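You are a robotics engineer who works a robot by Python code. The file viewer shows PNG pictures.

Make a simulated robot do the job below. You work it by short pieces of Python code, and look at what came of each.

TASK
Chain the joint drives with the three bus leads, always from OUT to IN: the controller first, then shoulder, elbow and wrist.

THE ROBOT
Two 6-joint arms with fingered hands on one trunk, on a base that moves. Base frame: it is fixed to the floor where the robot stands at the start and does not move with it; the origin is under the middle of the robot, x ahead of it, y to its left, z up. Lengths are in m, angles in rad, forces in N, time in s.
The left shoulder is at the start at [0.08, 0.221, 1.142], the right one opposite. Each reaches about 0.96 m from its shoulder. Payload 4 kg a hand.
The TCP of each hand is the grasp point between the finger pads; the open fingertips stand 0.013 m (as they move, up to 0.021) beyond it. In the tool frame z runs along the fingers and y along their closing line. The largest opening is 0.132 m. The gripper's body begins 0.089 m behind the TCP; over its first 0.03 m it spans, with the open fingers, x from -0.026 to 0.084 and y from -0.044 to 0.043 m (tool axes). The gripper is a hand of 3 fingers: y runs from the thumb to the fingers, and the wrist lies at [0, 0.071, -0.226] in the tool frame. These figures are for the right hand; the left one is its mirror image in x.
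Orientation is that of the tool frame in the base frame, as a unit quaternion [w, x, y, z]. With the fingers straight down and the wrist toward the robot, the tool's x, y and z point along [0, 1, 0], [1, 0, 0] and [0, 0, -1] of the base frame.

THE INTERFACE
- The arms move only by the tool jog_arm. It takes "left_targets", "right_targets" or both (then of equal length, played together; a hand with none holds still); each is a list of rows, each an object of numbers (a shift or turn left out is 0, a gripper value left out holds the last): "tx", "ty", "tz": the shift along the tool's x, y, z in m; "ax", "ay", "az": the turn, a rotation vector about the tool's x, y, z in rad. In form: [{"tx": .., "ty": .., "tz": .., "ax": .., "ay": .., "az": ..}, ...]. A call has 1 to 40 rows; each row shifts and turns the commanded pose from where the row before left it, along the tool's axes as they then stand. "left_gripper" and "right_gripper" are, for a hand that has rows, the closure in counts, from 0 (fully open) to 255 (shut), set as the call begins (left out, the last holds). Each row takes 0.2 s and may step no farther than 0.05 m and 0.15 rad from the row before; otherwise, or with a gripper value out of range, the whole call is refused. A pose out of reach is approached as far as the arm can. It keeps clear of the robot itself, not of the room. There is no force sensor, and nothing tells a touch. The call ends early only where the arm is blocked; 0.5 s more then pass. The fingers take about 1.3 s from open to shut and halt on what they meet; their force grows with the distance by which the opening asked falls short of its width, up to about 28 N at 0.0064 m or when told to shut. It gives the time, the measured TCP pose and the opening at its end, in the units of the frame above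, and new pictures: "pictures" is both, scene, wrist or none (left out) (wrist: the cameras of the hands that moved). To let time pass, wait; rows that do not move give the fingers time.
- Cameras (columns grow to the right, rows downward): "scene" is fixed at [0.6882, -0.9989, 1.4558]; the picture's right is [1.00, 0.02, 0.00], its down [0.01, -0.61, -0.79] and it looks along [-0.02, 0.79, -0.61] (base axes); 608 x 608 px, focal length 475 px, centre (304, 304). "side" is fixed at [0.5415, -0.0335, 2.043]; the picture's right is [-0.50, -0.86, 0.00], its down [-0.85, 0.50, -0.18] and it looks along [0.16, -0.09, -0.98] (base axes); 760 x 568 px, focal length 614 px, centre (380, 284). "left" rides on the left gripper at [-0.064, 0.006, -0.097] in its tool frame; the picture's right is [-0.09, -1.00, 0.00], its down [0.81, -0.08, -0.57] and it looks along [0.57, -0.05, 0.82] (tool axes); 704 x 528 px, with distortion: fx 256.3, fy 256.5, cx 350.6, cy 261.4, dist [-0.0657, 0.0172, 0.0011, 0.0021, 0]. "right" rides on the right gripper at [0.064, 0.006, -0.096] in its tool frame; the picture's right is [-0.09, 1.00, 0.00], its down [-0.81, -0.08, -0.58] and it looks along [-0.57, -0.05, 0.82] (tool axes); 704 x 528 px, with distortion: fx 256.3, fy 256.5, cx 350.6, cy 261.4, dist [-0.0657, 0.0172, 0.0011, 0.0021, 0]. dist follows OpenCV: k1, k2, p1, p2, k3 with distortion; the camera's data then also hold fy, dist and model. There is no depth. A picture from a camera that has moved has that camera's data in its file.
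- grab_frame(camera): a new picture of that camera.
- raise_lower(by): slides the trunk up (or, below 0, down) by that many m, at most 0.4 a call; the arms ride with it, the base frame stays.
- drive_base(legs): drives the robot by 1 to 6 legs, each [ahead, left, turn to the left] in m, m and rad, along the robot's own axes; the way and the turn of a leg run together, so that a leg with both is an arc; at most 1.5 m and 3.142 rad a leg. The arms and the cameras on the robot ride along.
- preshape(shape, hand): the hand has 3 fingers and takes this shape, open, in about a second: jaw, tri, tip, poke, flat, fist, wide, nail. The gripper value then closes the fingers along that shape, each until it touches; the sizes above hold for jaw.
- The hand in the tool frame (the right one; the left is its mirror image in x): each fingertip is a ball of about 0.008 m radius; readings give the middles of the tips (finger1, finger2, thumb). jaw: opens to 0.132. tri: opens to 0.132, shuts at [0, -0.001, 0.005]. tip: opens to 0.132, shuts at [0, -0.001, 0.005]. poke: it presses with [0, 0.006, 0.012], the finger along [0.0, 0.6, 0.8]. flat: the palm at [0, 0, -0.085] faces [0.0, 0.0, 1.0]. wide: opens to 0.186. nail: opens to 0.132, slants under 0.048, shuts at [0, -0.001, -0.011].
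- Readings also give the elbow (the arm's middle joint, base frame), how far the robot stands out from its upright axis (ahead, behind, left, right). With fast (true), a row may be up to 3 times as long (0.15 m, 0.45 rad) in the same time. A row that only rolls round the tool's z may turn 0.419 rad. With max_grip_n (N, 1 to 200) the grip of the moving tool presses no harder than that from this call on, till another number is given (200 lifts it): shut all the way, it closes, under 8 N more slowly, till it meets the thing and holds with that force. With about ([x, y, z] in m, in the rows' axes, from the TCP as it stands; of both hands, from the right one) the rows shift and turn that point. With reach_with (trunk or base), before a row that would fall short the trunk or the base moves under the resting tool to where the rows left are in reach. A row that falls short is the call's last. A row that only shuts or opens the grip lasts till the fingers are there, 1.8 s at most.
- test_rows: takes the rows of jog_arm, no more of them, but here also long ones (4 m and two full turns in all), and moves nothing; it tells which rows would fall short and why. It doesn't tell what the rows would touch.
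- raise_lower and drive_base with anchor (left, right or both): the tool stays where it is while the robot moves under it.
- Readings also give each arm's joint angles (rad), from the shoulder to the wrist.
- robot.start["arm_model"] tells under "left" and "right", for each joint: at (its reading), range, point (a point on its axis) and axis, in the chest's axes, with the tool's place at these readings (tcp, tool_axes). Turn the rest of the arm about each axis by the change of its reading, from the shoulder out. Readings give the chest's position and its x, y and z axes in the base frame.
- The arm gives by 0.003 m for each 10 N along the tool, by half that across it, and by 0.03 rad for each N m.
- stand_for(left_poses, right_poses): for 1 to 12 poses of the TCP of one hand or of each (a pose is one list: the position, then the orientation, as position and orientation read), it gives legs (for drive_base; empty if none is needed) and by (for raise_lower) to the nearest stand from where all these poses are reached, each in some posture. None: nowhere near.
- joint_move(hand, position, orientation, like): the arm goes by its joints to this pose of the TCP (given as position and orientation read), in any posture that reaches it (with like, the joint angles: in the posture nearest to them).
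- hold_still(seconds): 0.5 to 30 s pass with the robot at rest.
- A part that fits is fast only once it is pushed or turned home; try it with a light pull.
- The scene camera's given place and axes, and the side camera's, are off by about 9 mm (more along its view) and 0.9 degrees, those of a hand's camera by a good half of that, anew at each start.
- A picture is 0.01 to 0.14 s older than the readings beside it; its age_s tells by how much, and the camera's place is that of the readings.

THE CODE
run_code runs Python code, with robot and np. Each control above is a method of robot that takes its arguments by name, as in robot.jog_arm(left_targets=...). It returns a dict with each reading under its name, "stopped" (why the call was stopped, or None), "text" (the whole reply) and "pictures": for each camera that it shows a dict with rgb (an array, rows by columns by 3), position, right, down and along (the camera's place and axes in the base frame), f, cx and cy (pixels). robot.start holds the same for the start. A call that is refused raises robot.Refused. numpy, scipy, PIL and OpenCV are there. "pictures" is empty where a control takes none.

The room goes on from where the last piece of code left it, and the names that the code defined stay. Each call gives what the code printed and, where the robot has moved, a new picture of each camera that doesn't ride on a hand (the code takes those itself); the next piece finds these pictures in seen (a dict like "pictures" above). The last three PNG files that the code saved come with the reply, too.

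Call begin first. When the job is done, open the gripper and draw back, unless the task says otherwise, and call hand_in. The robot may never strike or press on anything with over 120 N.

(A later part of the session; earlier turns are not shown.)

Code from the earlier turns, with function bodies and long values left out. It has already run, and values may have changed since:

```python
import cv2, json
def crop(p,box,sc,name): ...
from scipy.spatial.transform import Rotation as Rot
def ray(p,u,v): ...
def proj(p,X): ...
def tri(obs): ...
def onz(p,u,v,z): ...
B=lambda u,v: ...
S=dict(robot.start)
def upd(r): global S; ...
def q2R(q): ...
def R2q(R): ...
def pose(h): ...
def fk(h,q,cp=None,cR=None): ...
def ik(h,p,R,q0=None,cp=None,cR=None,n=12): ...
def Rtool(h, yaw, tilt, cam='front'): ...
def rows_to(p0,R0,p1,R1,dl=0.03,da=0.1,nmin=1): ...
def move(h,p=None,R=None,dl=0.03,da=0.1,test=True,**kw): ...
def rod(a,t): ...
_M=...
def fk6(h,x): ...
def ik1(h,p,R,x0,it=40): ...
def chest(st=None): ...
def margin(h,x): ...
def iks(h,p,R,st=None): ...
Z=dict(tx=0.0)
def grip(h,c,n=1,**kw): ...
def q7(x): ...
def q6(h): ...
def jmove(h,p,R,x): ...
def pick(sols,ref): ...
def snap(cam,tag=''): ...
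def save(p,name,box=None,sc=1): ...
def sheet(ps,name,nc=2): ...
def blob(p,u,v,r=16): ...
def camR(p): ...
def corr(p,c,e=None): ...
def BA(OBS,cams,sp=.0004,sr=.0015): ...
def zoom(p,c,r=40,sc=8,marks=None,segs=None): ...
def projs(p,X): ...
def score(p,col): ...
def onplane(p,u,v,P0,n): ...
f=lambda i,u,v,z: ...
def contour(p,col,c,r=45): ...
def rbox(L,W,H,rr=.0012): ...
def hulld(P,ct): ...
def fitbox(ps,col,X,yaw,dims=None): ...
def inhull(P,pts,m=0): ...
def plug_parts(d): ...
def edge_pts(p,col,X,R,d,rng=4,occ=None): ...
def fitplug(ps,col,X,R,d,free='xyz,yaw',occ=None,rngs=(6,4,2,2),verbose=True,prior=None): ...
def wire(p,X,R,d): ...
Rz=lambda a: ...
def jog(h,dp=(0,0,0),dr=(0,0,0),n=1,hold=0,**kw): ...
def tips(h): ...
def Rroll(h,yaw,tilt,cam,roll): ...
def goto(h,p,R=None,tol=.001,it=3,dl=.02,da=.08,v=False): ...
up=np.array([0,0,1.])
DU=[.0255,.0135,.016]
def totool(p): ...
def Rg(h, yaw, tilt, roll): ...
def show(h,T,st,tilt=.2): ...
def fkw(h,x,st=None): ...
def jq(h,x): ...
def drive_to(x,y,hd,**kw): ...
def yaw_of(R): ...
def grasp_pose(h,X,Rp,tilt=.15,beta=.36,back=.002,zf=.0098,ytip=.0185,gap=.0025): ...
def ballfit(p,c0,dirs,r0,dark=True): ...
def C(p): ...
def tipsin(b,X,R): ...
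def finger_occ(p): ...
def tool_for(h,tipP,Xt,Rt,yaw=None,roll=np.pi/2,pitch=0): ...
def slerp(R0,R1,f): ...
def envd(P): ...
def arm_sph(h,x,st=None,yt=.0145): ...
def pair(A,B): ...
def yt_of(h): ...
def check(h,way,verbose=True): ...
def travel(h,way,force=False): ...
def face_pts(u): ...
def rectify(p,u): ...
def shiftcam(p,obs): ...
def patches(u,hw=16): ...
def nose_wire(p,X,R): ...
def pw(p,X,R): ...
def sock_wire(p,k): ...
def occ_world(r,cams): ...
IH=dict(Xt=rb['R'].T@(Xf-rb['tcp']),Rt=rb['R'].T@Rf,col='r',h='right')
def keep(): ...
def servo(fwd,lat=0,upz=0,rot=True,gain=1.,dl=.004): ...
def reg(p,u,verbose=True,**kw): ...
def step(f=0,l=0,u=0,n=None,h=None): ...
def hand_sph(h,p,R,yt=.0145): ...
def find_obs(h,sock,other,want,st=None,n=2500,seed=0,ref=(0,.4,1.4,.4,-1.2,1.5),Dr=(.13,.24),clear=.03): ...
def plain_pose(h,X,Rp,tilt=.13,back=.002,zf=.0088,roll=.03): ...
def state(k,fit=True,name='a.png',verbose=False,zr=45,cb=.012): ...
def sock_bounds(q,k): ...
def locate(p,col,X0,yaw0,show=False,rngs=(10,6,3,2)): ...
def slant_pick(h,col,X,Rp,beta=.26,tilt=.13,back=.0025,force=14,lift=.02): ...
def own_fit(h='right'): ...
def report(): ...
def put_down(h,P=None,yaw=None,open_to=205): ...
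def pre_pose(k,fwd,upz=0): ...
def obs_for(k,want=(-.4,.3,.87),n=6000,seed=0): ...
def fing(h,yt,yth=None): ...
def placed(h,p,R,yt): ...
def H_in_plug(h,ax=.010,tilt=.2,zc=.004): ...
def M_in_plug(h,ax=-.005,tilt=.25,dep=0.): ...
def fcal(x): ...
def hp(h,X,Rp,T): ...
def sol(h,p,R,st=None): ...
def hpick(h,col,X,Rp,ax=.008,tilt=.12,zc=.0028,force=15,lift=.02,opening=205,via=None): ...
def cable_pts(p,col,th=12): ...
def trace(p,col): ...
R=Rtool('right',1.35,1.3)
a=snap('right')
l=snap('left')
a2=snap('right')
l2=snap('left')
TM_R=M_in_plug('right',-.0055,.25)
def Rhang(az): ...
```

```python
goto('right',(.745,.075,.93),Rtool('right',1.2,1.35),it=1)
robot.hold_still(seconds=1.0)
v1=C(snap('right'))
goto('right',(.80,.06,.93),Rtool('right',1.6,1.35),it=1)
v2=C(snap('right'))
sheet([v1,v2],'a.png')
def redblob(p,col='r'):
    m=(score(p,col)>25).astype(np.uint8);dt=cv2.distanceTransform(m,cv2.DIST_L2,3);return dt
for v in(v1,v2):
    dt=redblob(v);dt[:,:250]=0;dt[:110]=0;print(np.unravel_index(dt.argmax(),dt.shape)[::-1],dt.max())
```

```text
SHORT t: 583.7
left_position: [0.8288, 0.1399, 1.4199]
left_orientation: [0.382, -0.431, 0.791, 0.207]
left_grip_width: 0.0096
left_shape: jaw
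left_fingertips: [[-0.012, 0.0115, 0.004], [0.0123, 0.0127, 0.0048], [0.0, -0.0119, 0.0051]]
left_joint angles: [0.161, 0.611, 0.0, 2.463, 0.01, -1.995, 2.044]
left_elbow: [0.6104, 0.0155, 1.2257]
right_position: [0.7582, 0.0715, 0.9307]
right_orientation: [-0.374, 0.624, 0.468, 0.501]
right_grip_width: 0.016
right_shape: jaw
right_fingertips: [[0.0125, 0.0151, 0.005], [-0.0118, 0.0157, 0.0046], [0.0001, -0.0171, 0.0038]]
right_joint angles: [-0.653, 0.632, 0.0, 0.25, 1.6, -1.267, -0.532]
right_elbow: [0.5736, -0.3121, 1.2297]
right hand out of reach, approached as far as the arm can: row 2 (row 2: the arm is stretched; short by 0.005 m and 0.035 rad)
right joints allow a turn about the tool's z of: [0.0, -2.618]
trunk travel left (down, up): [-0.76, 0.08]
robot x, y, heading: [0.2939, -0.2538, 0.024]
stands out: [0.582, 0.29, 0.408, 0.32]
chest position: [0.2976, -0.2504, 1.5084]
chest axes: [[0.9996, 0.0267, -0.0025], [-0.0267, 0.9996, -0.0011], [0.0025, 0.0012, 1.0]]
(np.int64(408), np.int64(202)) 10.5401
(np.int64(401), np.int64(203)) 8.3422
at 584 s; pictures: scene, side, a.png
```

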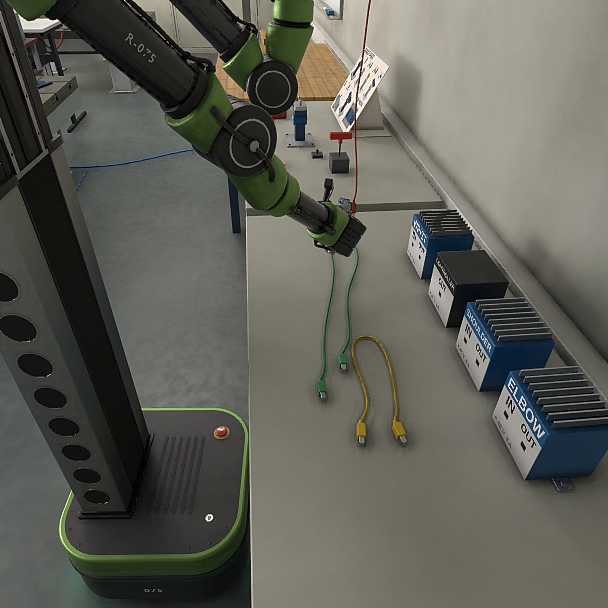

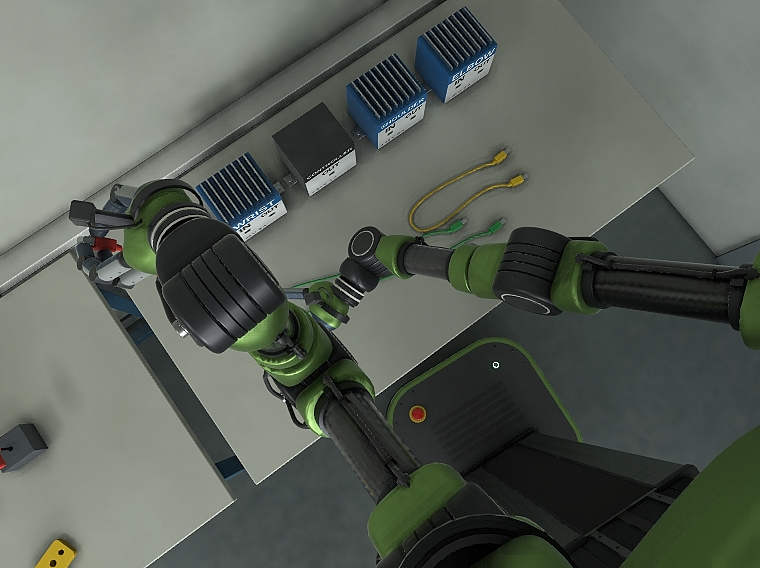

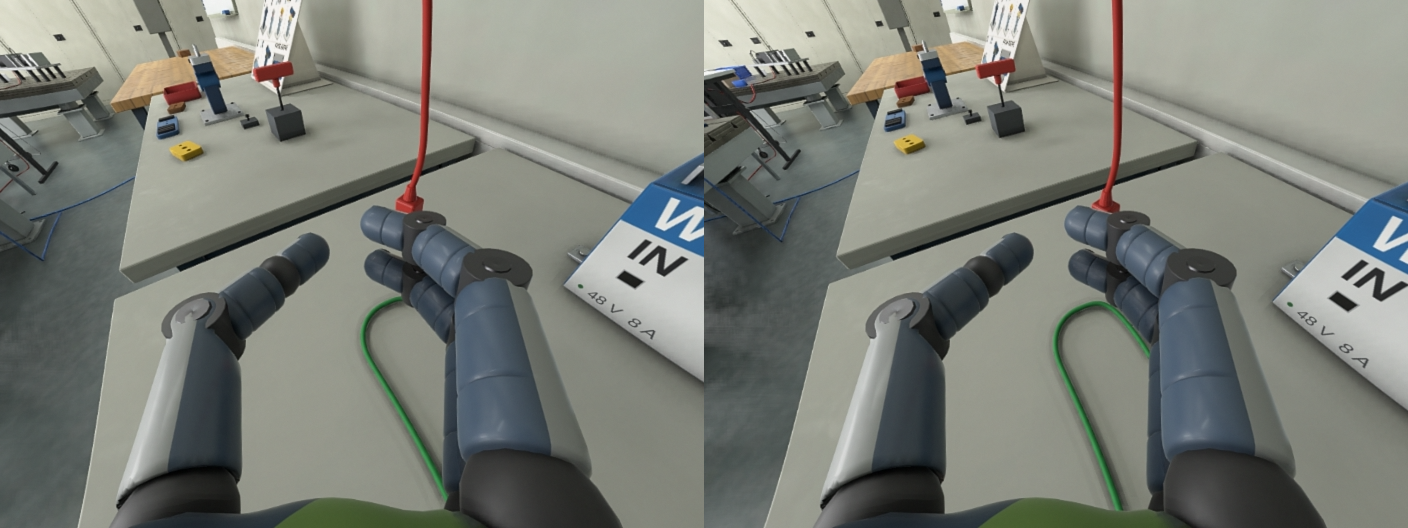

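```python
print(_M['right']['rg'])
IHL=dict(IH)
Pg=np.array([.83,-.06,.93])
p1,R1=hp('right',Pg,Rhang(.6),TM_R)
print(travel('right',[((.75,-.05,.97),Rtool('right',1.0,1.2)),((.76,-.2,.98),Rtool('right',.2,.5)),((.76,-.2,.98),Rtool('right',-1.0,.0)@rod([0,1,0],.0)),(p1-.07*R1[:,2]+[0,0,.0],R1)]))
print(q6('right'))
Rl=pose('left')[1]
check('left',[((.865,-.03,1.42),Rl)])
```

```text
[[-1.8675  1.8675]
 [-1.1519  2.1642]
 [ 0.0349  2.5656]
 [-2.8623  2.8623]
 [-2.0071  2.0071]
 [-3.002   3.002 ]]
right path: env 0.082 other 0.112 joint -3.31 j6 0.60 [-1.04 -0.03  1.35 -1.47 -1.15  6.32]
NOT MOVED
False
[-0.653  0.632  0.25   1.6   -1.267 -0.532]
left path: env 0.246 other 0.042 joint 0.02 j6 1.90 [-0.34  0.65  2.3  -0.45 -1.9   2.14]
at 584 s; pictures: none, as the robot has not moved
```

```python
def jway(h,x1,x0=None,step=.12):
    x0=q6(h) if x0 is None else np.array(x0);x1=np.array(x1);n=int(np.abs(x1-x0).max()/step)+1
    return [fkw(h,x0+(x1-x0)*f)[:2] for f in np.arange(1,n+1)/n]
def follow(h,way,force=False,dl=.03,da=.1):
    way=[(np.array(p_,float),R_) for p_,R_ in way]
    if not check(h,way) and not force: print('NOT MOVED');return False
    p0,R0=pose(h);rows=[]
    for p_,R_ in way: rows+=rows_to(p0,R0,p_,R_,dl,da);p0,R0=p_,R_
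    rows+=[Z,Z]
    for i in range(0,len(rows),40):
        r=upd(robot.jog_arm(**{h+'_targets':rows[i:i+40]}))
        if r['stopped'] or 'out of reach' in r['text']: print(r['text']);return False
    return True
print(travel('right',[((.75,-.05,.97),Rtool('right',1.0,1.2)),((.76,-.2,1.0),Rtool('right',.6,.6))]))
x1=sol('right',p1-.08*R1[:,2]+[0,-.04,.03],R1);print(x1)
w=jway('right',x1);print(np.array([a[0] for a in w]).round(2)[::3]);print(check('right',w))
```

```text
right path: env 0.115 other 0.112 joint 0.57 j6 1.14 [-0.39 -0.09  1.93  0.8  -1.44  1.22]
True
[-0.9835 -0.1694  1.5867 -1.433  -1.1059 -0.0856]
[[ 0.76 -0.21  0.99]
 [ 0.78 -0.23  0.96]
 [ 0.8  -0.24  0.96]
 [ 0.81 -0.23  0.97]
 [ 0.81 -0.21  0.98]
 [ 0.79 -0.18  0.98]
 [ 0.76 -0.15  0.99]]
right path: env 0.114 other 0.138 joint 0.58 j6 1.11 [-0.98 -0.17  1.59 -1.43 -1.11 -0.09]
True
at 589 s; pictures: scene, side
```

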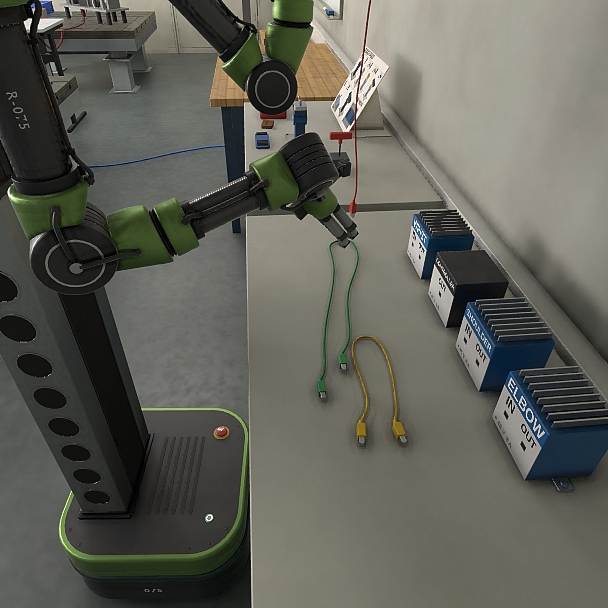

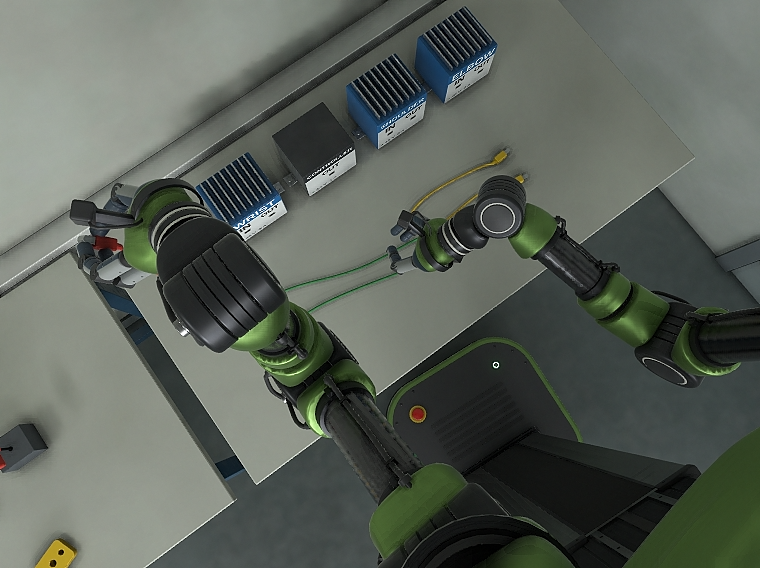

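```python
print(follow('right',w),q6('right'))
grip('right',170)
Rl=Rtool('left',1.0,1.0)
if check('left',[((.885,-.02,1.43),Rl)]): goto('left',(.885,-.02,1.43),Rl,it=1,dl=.008,da=.03)
upd(robot.hold_still(seconds=2.))
v1=C(snap('right'));l=C(snap('left'));sheet([v1,l],'a.png');print(S['left_grip_width'])
```

```text
right path: env 0.114 other 0.138 joint 0.58 j6 1.11 [-0.98 -0.17  1.59 -1.43 -1.11 -0.09]
True [-0.976 -0.185  1.613 -1.424 -1.094 -0.094]
left path: env 0.227 other 0.080 joint 0.04 j6 1.79 [-0.34  0.64  2.26 -0.49 -1.79  2.09]
0.0102
at 606 s; pictures: scene, side, a.png
```

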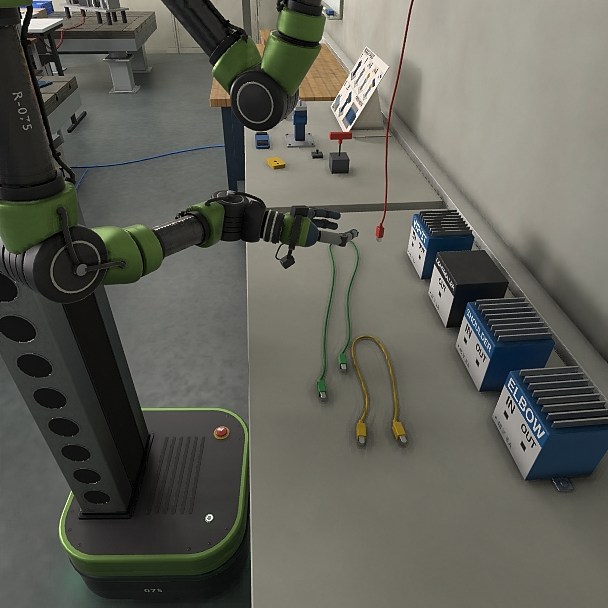

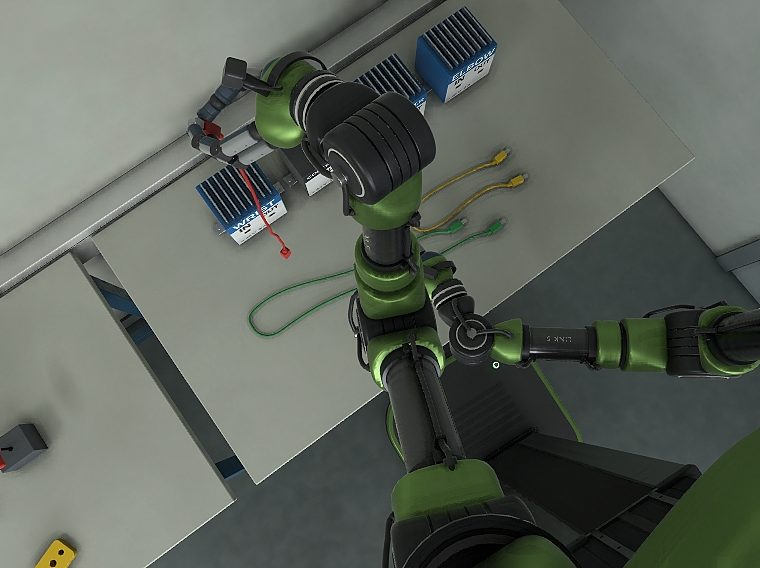

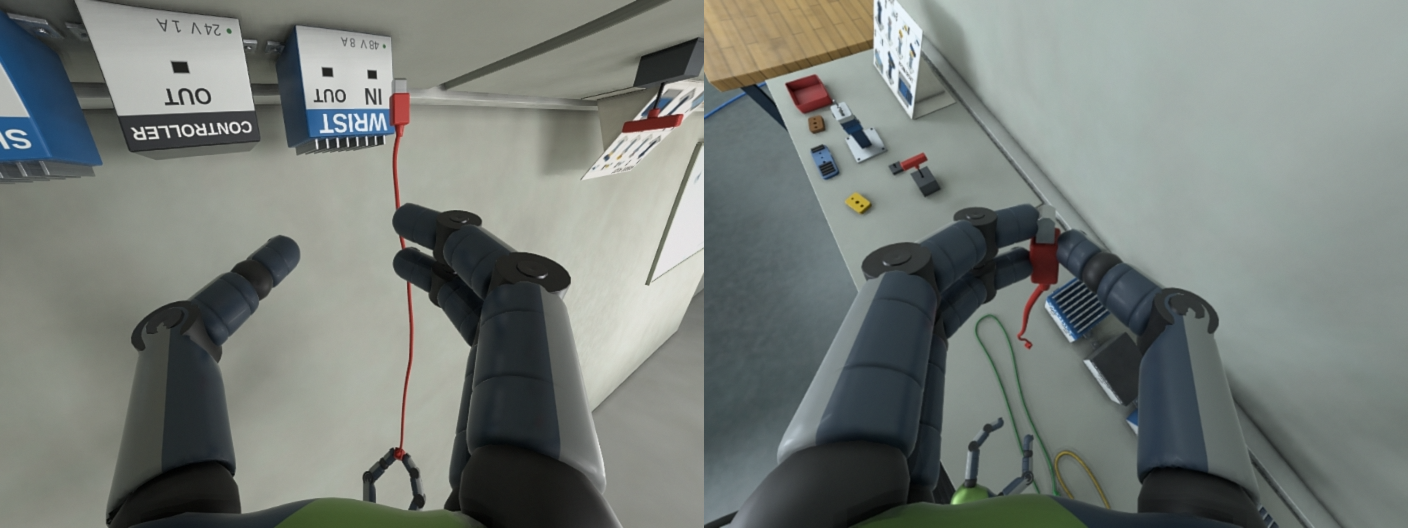

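```python
X0,e=tri([(v1,400,108),(l,324,344),(seen['side'],286,252)]);print(X0,e)
def look(h,az,back,dz=0):
    p_,R_=hp(h,X0,Rhang(az),TM_R);p_=p_-back*R_[:,2]+dz*up
    if not travel(h,[(p_,R_)]): return None
    return C(snap(h))
v2=look('right',.45,.05,.005);v3=look('right',.95,.05,.005)
sheet([zoom(v,proj(v,X0),45,6) for v in(v1,v2,v3)],'a.png',3)
```

```text
[ 0.8649 -0.0174  0.9044] [0.0007, 0.0027, 0.0029]
right path: env 0.057 other 0.071 joint 0.72 j6 1.12 [-1.06  0.34  0.78 -1.49 -1.29  0.26]
right path: env 0.055 other 0.080 joint 0.80 j6 0.56 [-0.76  0.11  1.1  -1.79 -0.56  0.22]
at 611 s; pictures: scene, side, a.png
```

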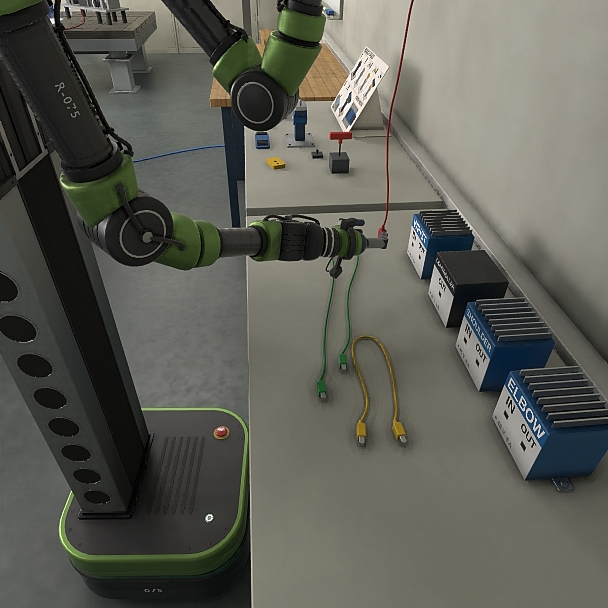

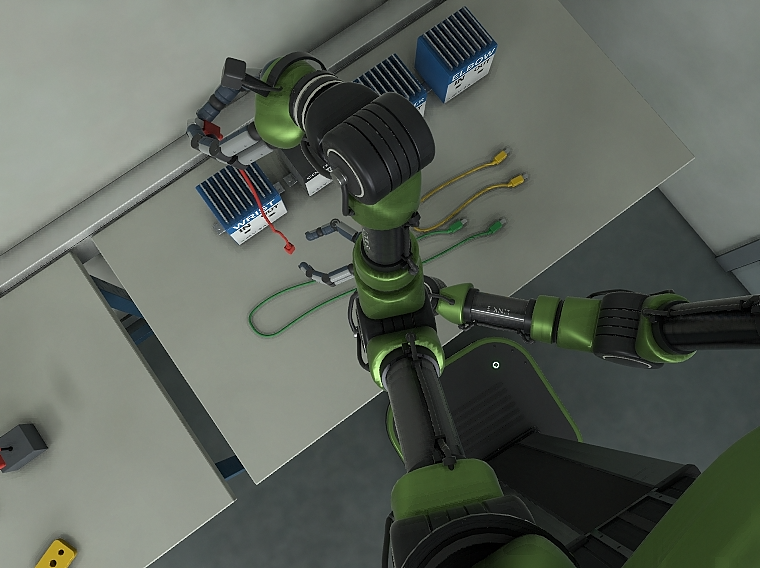

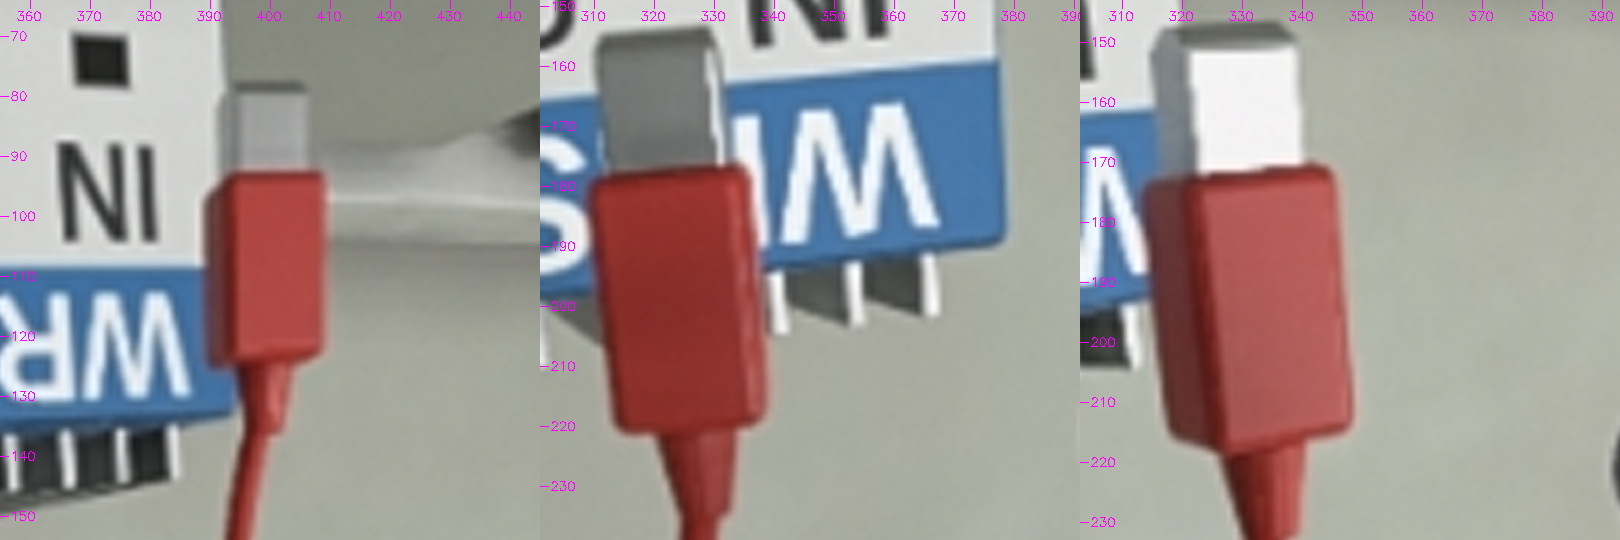

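```python
def reframe(d,X0,R0):
    q=dict(d);q['position']=R0.T@(d['position']-X0)
    for k in('right','down','along'): q[k]=R0.T@d[k]
    return q
def fitg(ps,col,X0,R0,sp=(.01,.01,.01),sr=(.5,.3,.3),rngs=(8,5,3,2),occ=None,verbose=False):
    qs=[reframe(p,X0,R0) for p in ps]
    pr=lambda Xn,Rn:np.r_[Xn/np.array(sp),Rot.from_matrix(Rn).as_rotvec()/np.array(sr)]
    X,R,_=fitplug(qs,col,np.zeros(3),np.eye(3),DU,'xyz,yaw,roll,pitch',occ=occ,rngs=rngs,prior=pr,verbose=verbose)
    return X0+R0@X,R0@R
def blob(p,col,c,r=45):
    m=(score(p,col)>25).astype(np.uint8);u0,v0=int(c[0])-r,int(c[1])-r;m=m[max(v0,0):v0+2*r,max(u0,0):u0+2*r]
    m=cv2.morphologyEx(m,cv2.MORPH_OPEN,np.ones((15,15),np.uint8));v,u=np.nonzero(m);return np.array([u.mean()+max(u0,0),v.mean()+max(v0,0)])
for i in range(8):
    upd(robot.hold_still(seconds=.5));v=C(snap('right'));print(S['t'],blob(v,'r',(335,195)).round(1))
```

```text
611.1 [332.5 195.3]
611.6 [332.6 195.5]
612.1 [332.3 195.3]
612.6 [332.4 195.3]
613.1 [332.4 195.3]
613.6 [332.4 195.4]
614.1 [332.4 195.3]
614.6 [332.4 195.3]
at 615 s; pictures: scene, side
```

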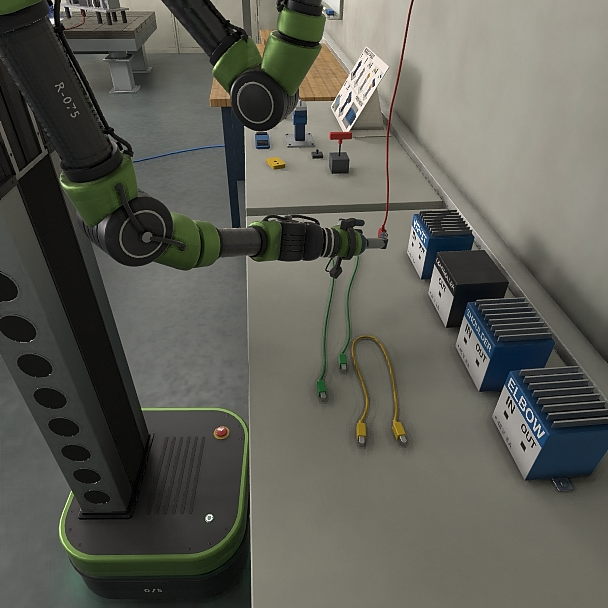

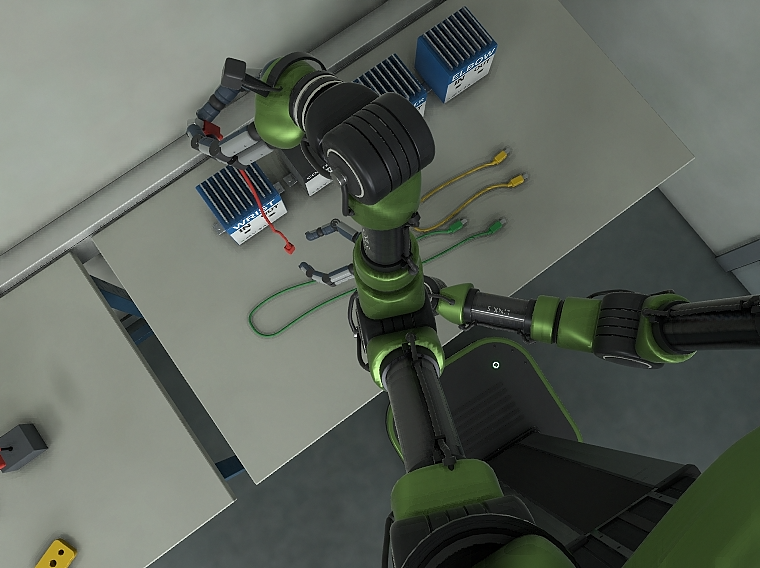

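```python
v3=v;v4=look('right',.3,.055,.012);v5=look('right',.6,.045,0)
obs=[(q,*blob(q,'r',(335,195),70)) for q in(v3,v4,v5)];X1,e=tri(obs);print(X1,e)
Xh,Rh=fitg([v3,v4,v5],'r',X1,Rhang(.5),verbose=True);print(Xh,Rh)
print(fitg([v5],'r',Xh,Rh))
sheet([zoom(q,proj(q,Xh),45,6,segs=pw(q,Xh,Rh)) for q in(v3,v4,v5)],'a.png',3)
```

```text
right path: env 0.057 other 0.048 joint 0.54 j6 0.67 [-1.12  0.46  0.61 -1.41 -1.47  0.33]
right path: env 0.051 other 0.059 joint 0.63 j6 1.09 [-0.99  0.25  0.9  -1.57 -1.09  0.22]
[ 0.8661 -0.0311  0.9066] [0.0002, 0.0009, 0.0008]
X [0.0009 0.0016 0.0002] ypr [-0.0154 -0.0024  0.083 ] d [0.0255 0.0135 0.016 ] n 329 med 0.27
[ 0.8676 -0.0305  0.9057] [[-0.0124  0.9142  0.4051]
 [-0.0095  0.405  -0.9143]
 [-0.9999 -0.0151  0.0037]]
(array([ 0.8679, -0.0303,  0.9063]), array([[-0.2999,  0.8639,  0.4046],
       [-0.1459,  0.3776, -0.9144],
       [-0.9427, -0.3333,  0.0128]]))
at 618 s; pictures: scene, side, a.png
```

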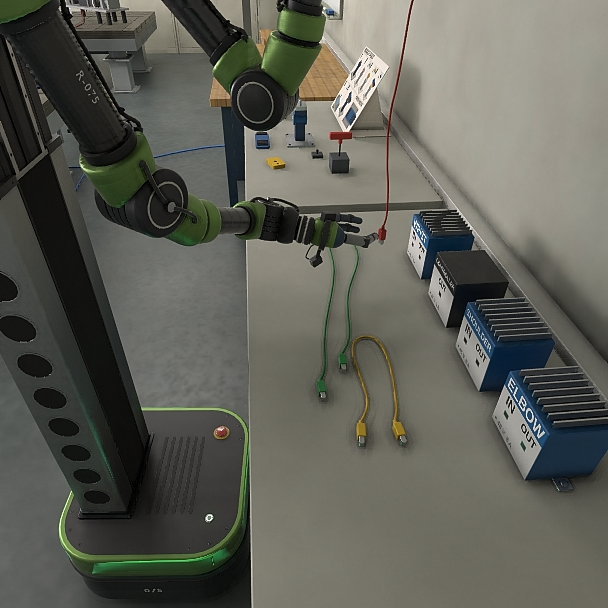

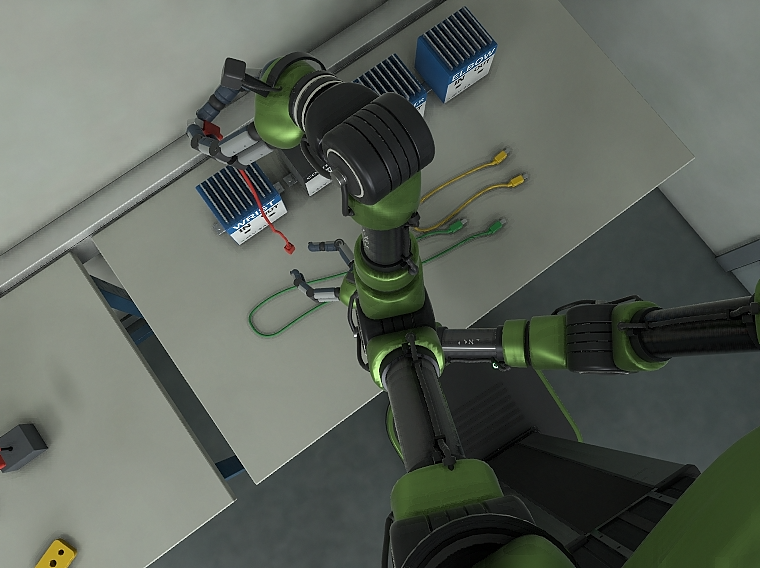

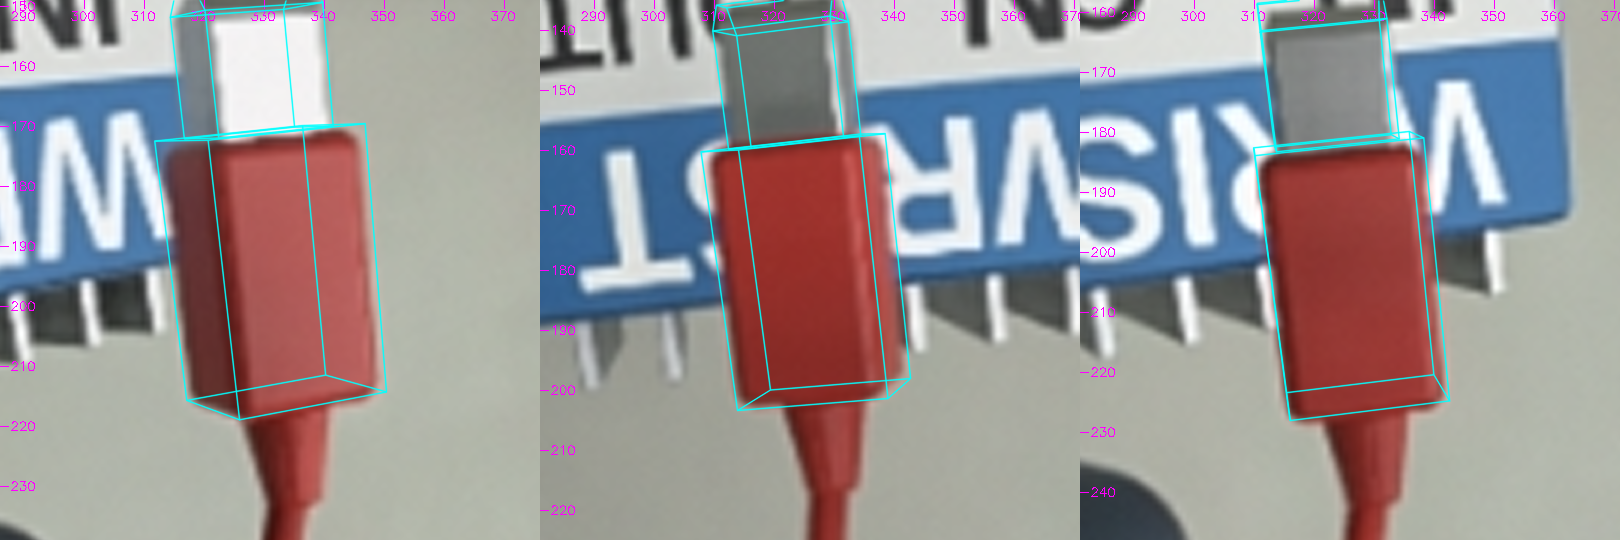

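```python
G,Rg_=hp('right',Xh,Rh,TM_R)
grip('right',195,max_grip_n=200)
goto('right',G-.03*Rg_[:,2],Rg_,it=2)
a=C(snap('right'));Xa,Ra=fitg([a],'r',Xh,Rh,sp=(.003,.001,.003),sr=(.02,.02,.01),rngs=(4,3,2),occ=[finger_occ(a)]);print((Xa-Xh)@Rh*1000)
G,_=hp('right',Xa,Ra,TM_R);goto('right',G,Rg_,it=1,dl=.006)
b=C(snap('right'));Xb,Rb=fitg([b],'r',Xa,Ra,sp=(.003,.001,.003),sr=(.02,.02,.01),rngs=(4,3,2),occ=[finger_occ(b)]);print((Xb-Xh)@Rh*1000,tipsin(b,Xb,Rb).round(1))
sheet([zoom(q,(345,230),70,5,segs=pw(q,X_,R_)) for q,X_,R_ in((a,Xa,Ra),(b,Xb,Rb))],'a.png',2)
```

```text
[-0.4377  2.361   0.6203]
[-1.4274  2.7335  0.2773] [[  6.5  -8.  -23.7]
 [-15.6  -3.  -24.9]
 [ -5.   -5.6  24.7]]
at 623 s; pictures: scene, side, a.png
```

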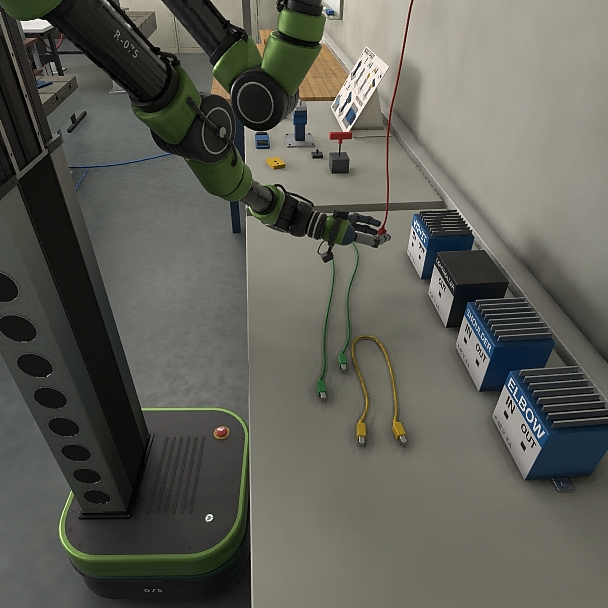

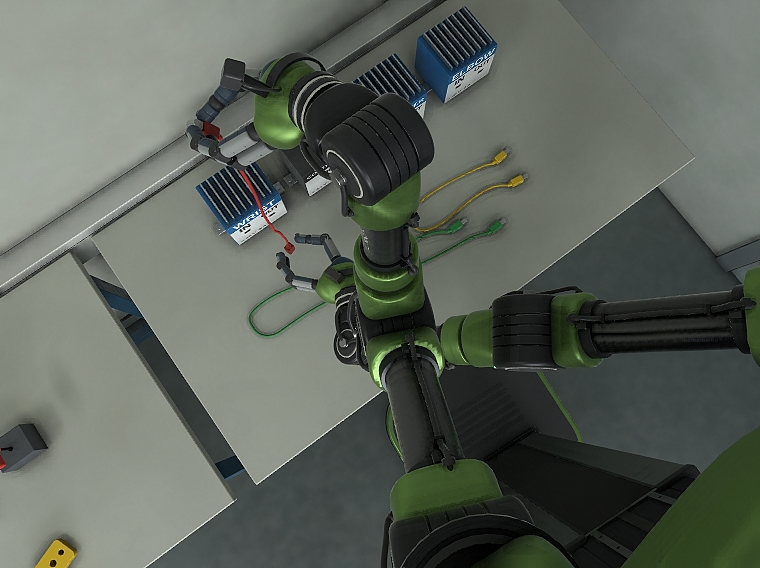

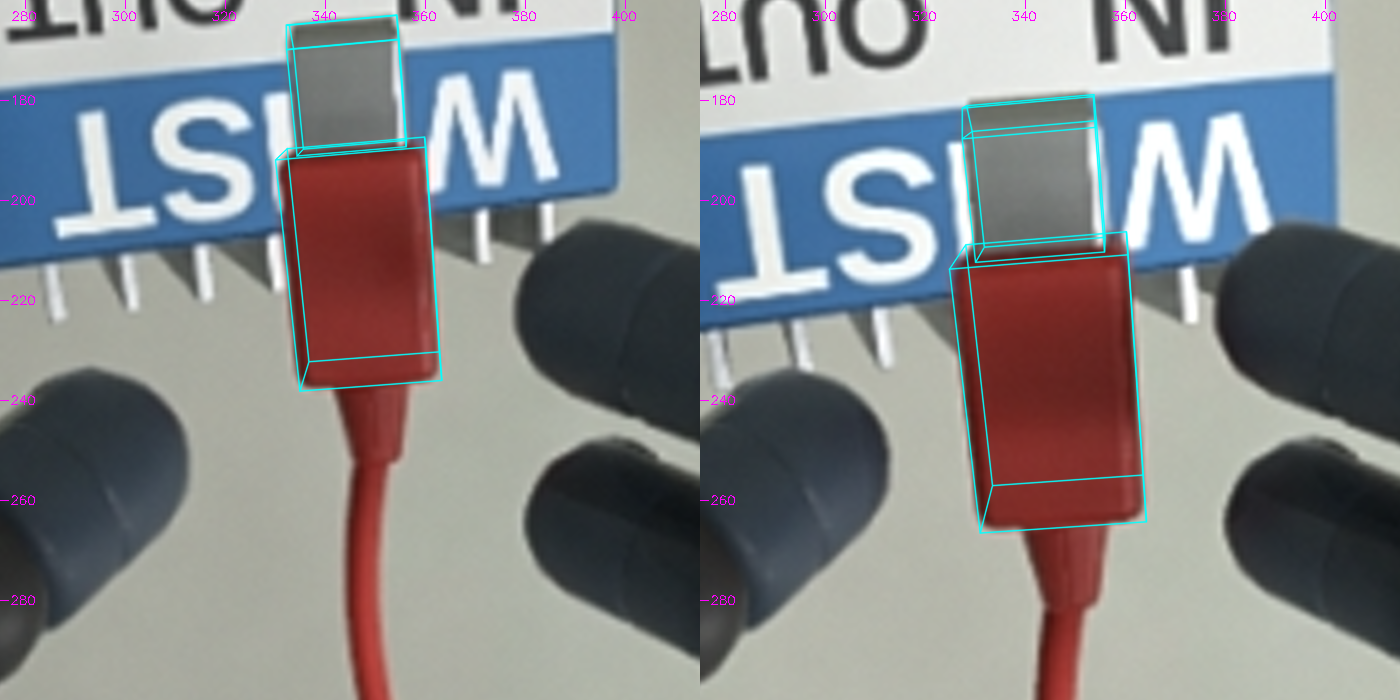

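```python
print((pose('right')[0]-G)@Rh*1000,q6('right'))
goto('right',G-.04*Rg_[:,2],Rg_,it=1)
r=upd(robot.raise_lower(by=-.04,anchor='both'));print(S['chest position'],q6('left'),q6('right'))
upd(robot.hold_still(seconds=3.))
X0=Xh.copy();v3=look('right',.85,.04,0);v4=look('right',.25,.05,0);v5=look('right',.42,.03,0)
Xh,Rh=fitg([v3,v4,v5],'r',Xh,Rh,sr=(.2,.1,.1),verbose=True,occ=[finger_occ(q) for q in(v3,v4,v5)]);print(Xh,Rh)
Xa,Ra=fitg([v5],'r',Xh,Rh,sp=(.003,.003,.003),sr=(.02,.02,.01),rngs=(4,3,2),occ=[finger_occ(v5)]);print((Xa-Xh)@Rh*1000)
print(sol('right',*hp('right',Xh,Rh,TM_R)))
sheet([zoom(q,proj(q,Xh),45,6,segs=pw(q,Xh,Rh)) for q in(v3,v4,v5)],'a.png',3)
```

```text
[-0.1333 -5.1782 -1.2929] [-0.998  0.616  0.25  -1.576 -1.257  0.508]
[0.296, -0.2502, 1.4673] [-0.339  0.756  2.251 -0.503 -1.881  2.032] [-1.033  0.274  1.007 -1.442 -1.311  0.075]
right path: env 0.051 other 0.097 joint 0.80 j6 0.68 [-0.81  0.08  1.25 -1.56 -0.68 -0.01]
right path: env 0.051 other 0.076 joint 0.48 j6 0.81 [-1.1   0.4   0.81 -1.38 -1.53  0.19]
right path: env 0.048 other 0.079 joint 0.55 j6 1.30 [-1.03  0.31  0.93 -1.46 -1.3   0.13]
X [-0.0002  0.001   0.0021] ypr [-0.0052  0.007   0.    ] d [0.0255 0.0135 0.016 ] n 304 med 0.30
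[ 0.8694 -0.032   0.9059] [[-0.0199  0.9141  0.4049]
 [-0.0051  0.4049 -0.9143]
 [-0.9998 -0.0203 -0.0034]]
[-0.9974  0.8368  0.339 ]
[-0.9844  0.4156  0.7607 -1.4716 -1.2531  0.1775]
at 633 s; pictures: scene, side, a.png
```

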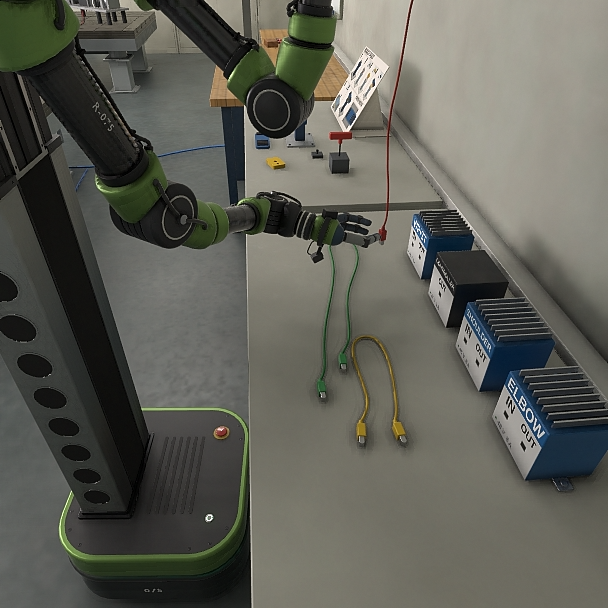

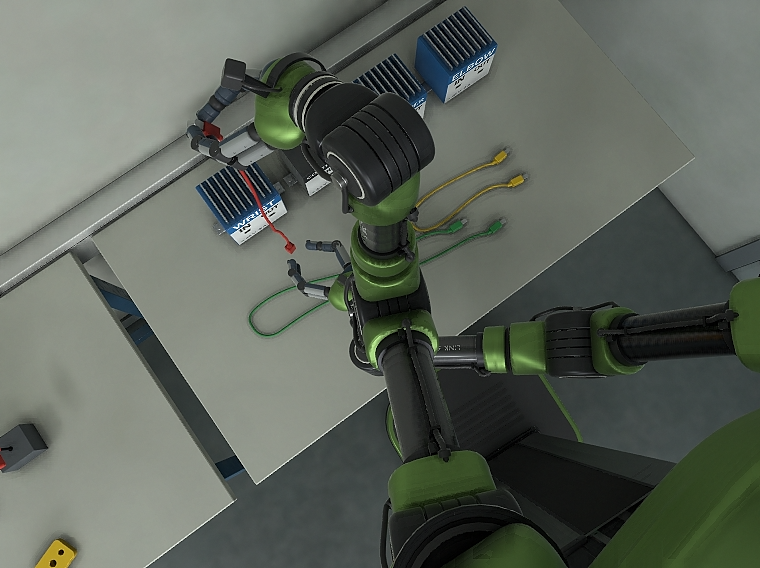

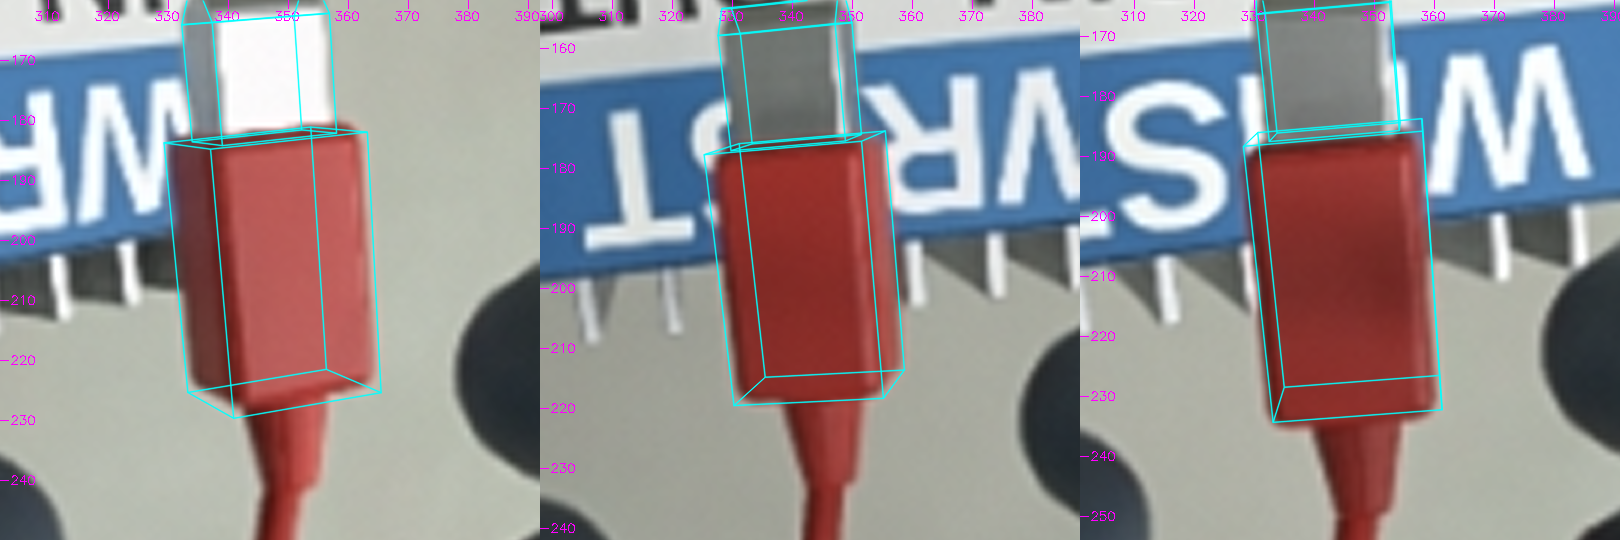

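```python
Xh=(Xh+Xa)/2
G,Rg_=hp('right',Xh,Rh,TM_R);goto('right',G,Rg_,it=2,dl=.006)
b=C(snap('right'));Xb,Rb=fitg([b],'r',Xh,Rh,sp=(.003,.0005,.003),sr=(.02,.02,.01),rngs=(4,3,2),occ=[finger_occ(b)]);print((Xb-Xh)@Rh*1000,tipsin(b,Xb,Rb).round(1))
tp=tipsin(b,Xb,Rb)
if abs(tp[2,1])<1.8 and abs(tp[2,0]+5.5)<1.5:
    grip('right',255,max_grip_n=15)
c=C(snap('right'));Xc,Rc=fitg([c],'r',Xb,Rb,sp=(.003,.001,.003),sr=(.1,.1,.02),rngs=(4,3,2),occ=[finger_occ(c)]);print((Xc-Xb)@Rh*1000,np.degrees(Rot.from_matrix(Rb.T@Rc).as_rotvec()),tipsin(c,Xc,Rc).round(1),S['right_grip_width'])
sheet([zoom(q,(345,230),70,5,segs=pw(q,X_,R_)) for q,X_,R_ in((b,Xb,Rb),(c,Xc,Rc))],'a.png',2)
```

```text
[ 0.415   0.4996 -0.2492] [[  5.7  -3.7 -22.9]
 [-16.3   1.4 -23.9]
 [ -5.3  -1.5  25.6]]
[ 0.565  -0.9284  0.3506] [  1.9971 -10.1371  -0.1904] [[  2.9  -3.3 -15.6]
 [-19.1   2.5 -10.2]
 [ -3.6  -1.1  12.8]] 0.0122
at 637 s; pictures: scene, side, a.png
```

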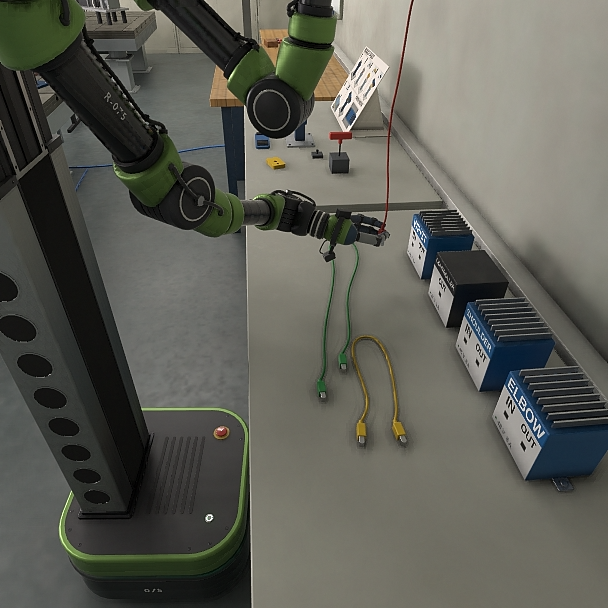

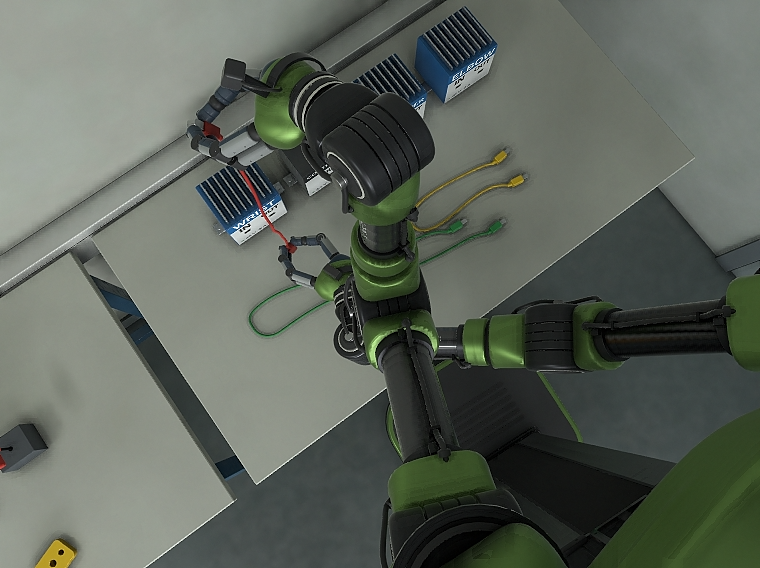

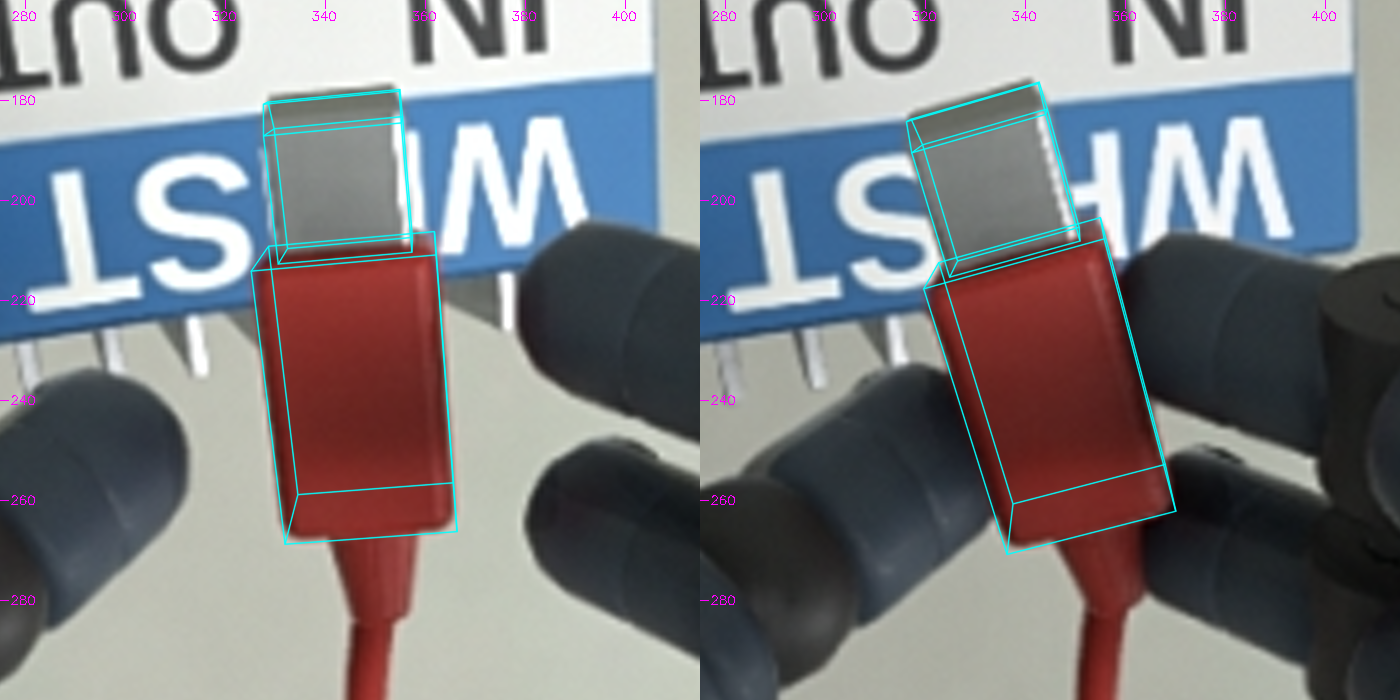

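```python
IH.clear();IH.update(Xt=c['R'].T@(Xc-c['tcp']),Rt=c['R'].T@Rc,col='r',h='right',roll=-np.pi/2)
jog('right',(-.02,-.02,.06),n=6,hold=1)
print(travel('left',[((.90,.10,1.33),Rtool('left',.8,.9)),((.88,.18,1.16),Rtool('left',.5,.5))]))
a=snap('right');l=snap('left');sheet([a,l],'a.png');print(S['left_grip_width'],S['right_grip_width'])
```

```text
left path: env 0.201 other 0.003 joint 0.13 j6 1.74 [ 0.49  0.39  1.99  0.73 -1.82  1.77]
NOT MOVED
False
0.0102 0.0125
at 639 s; pictures: scene, side, a.png
```

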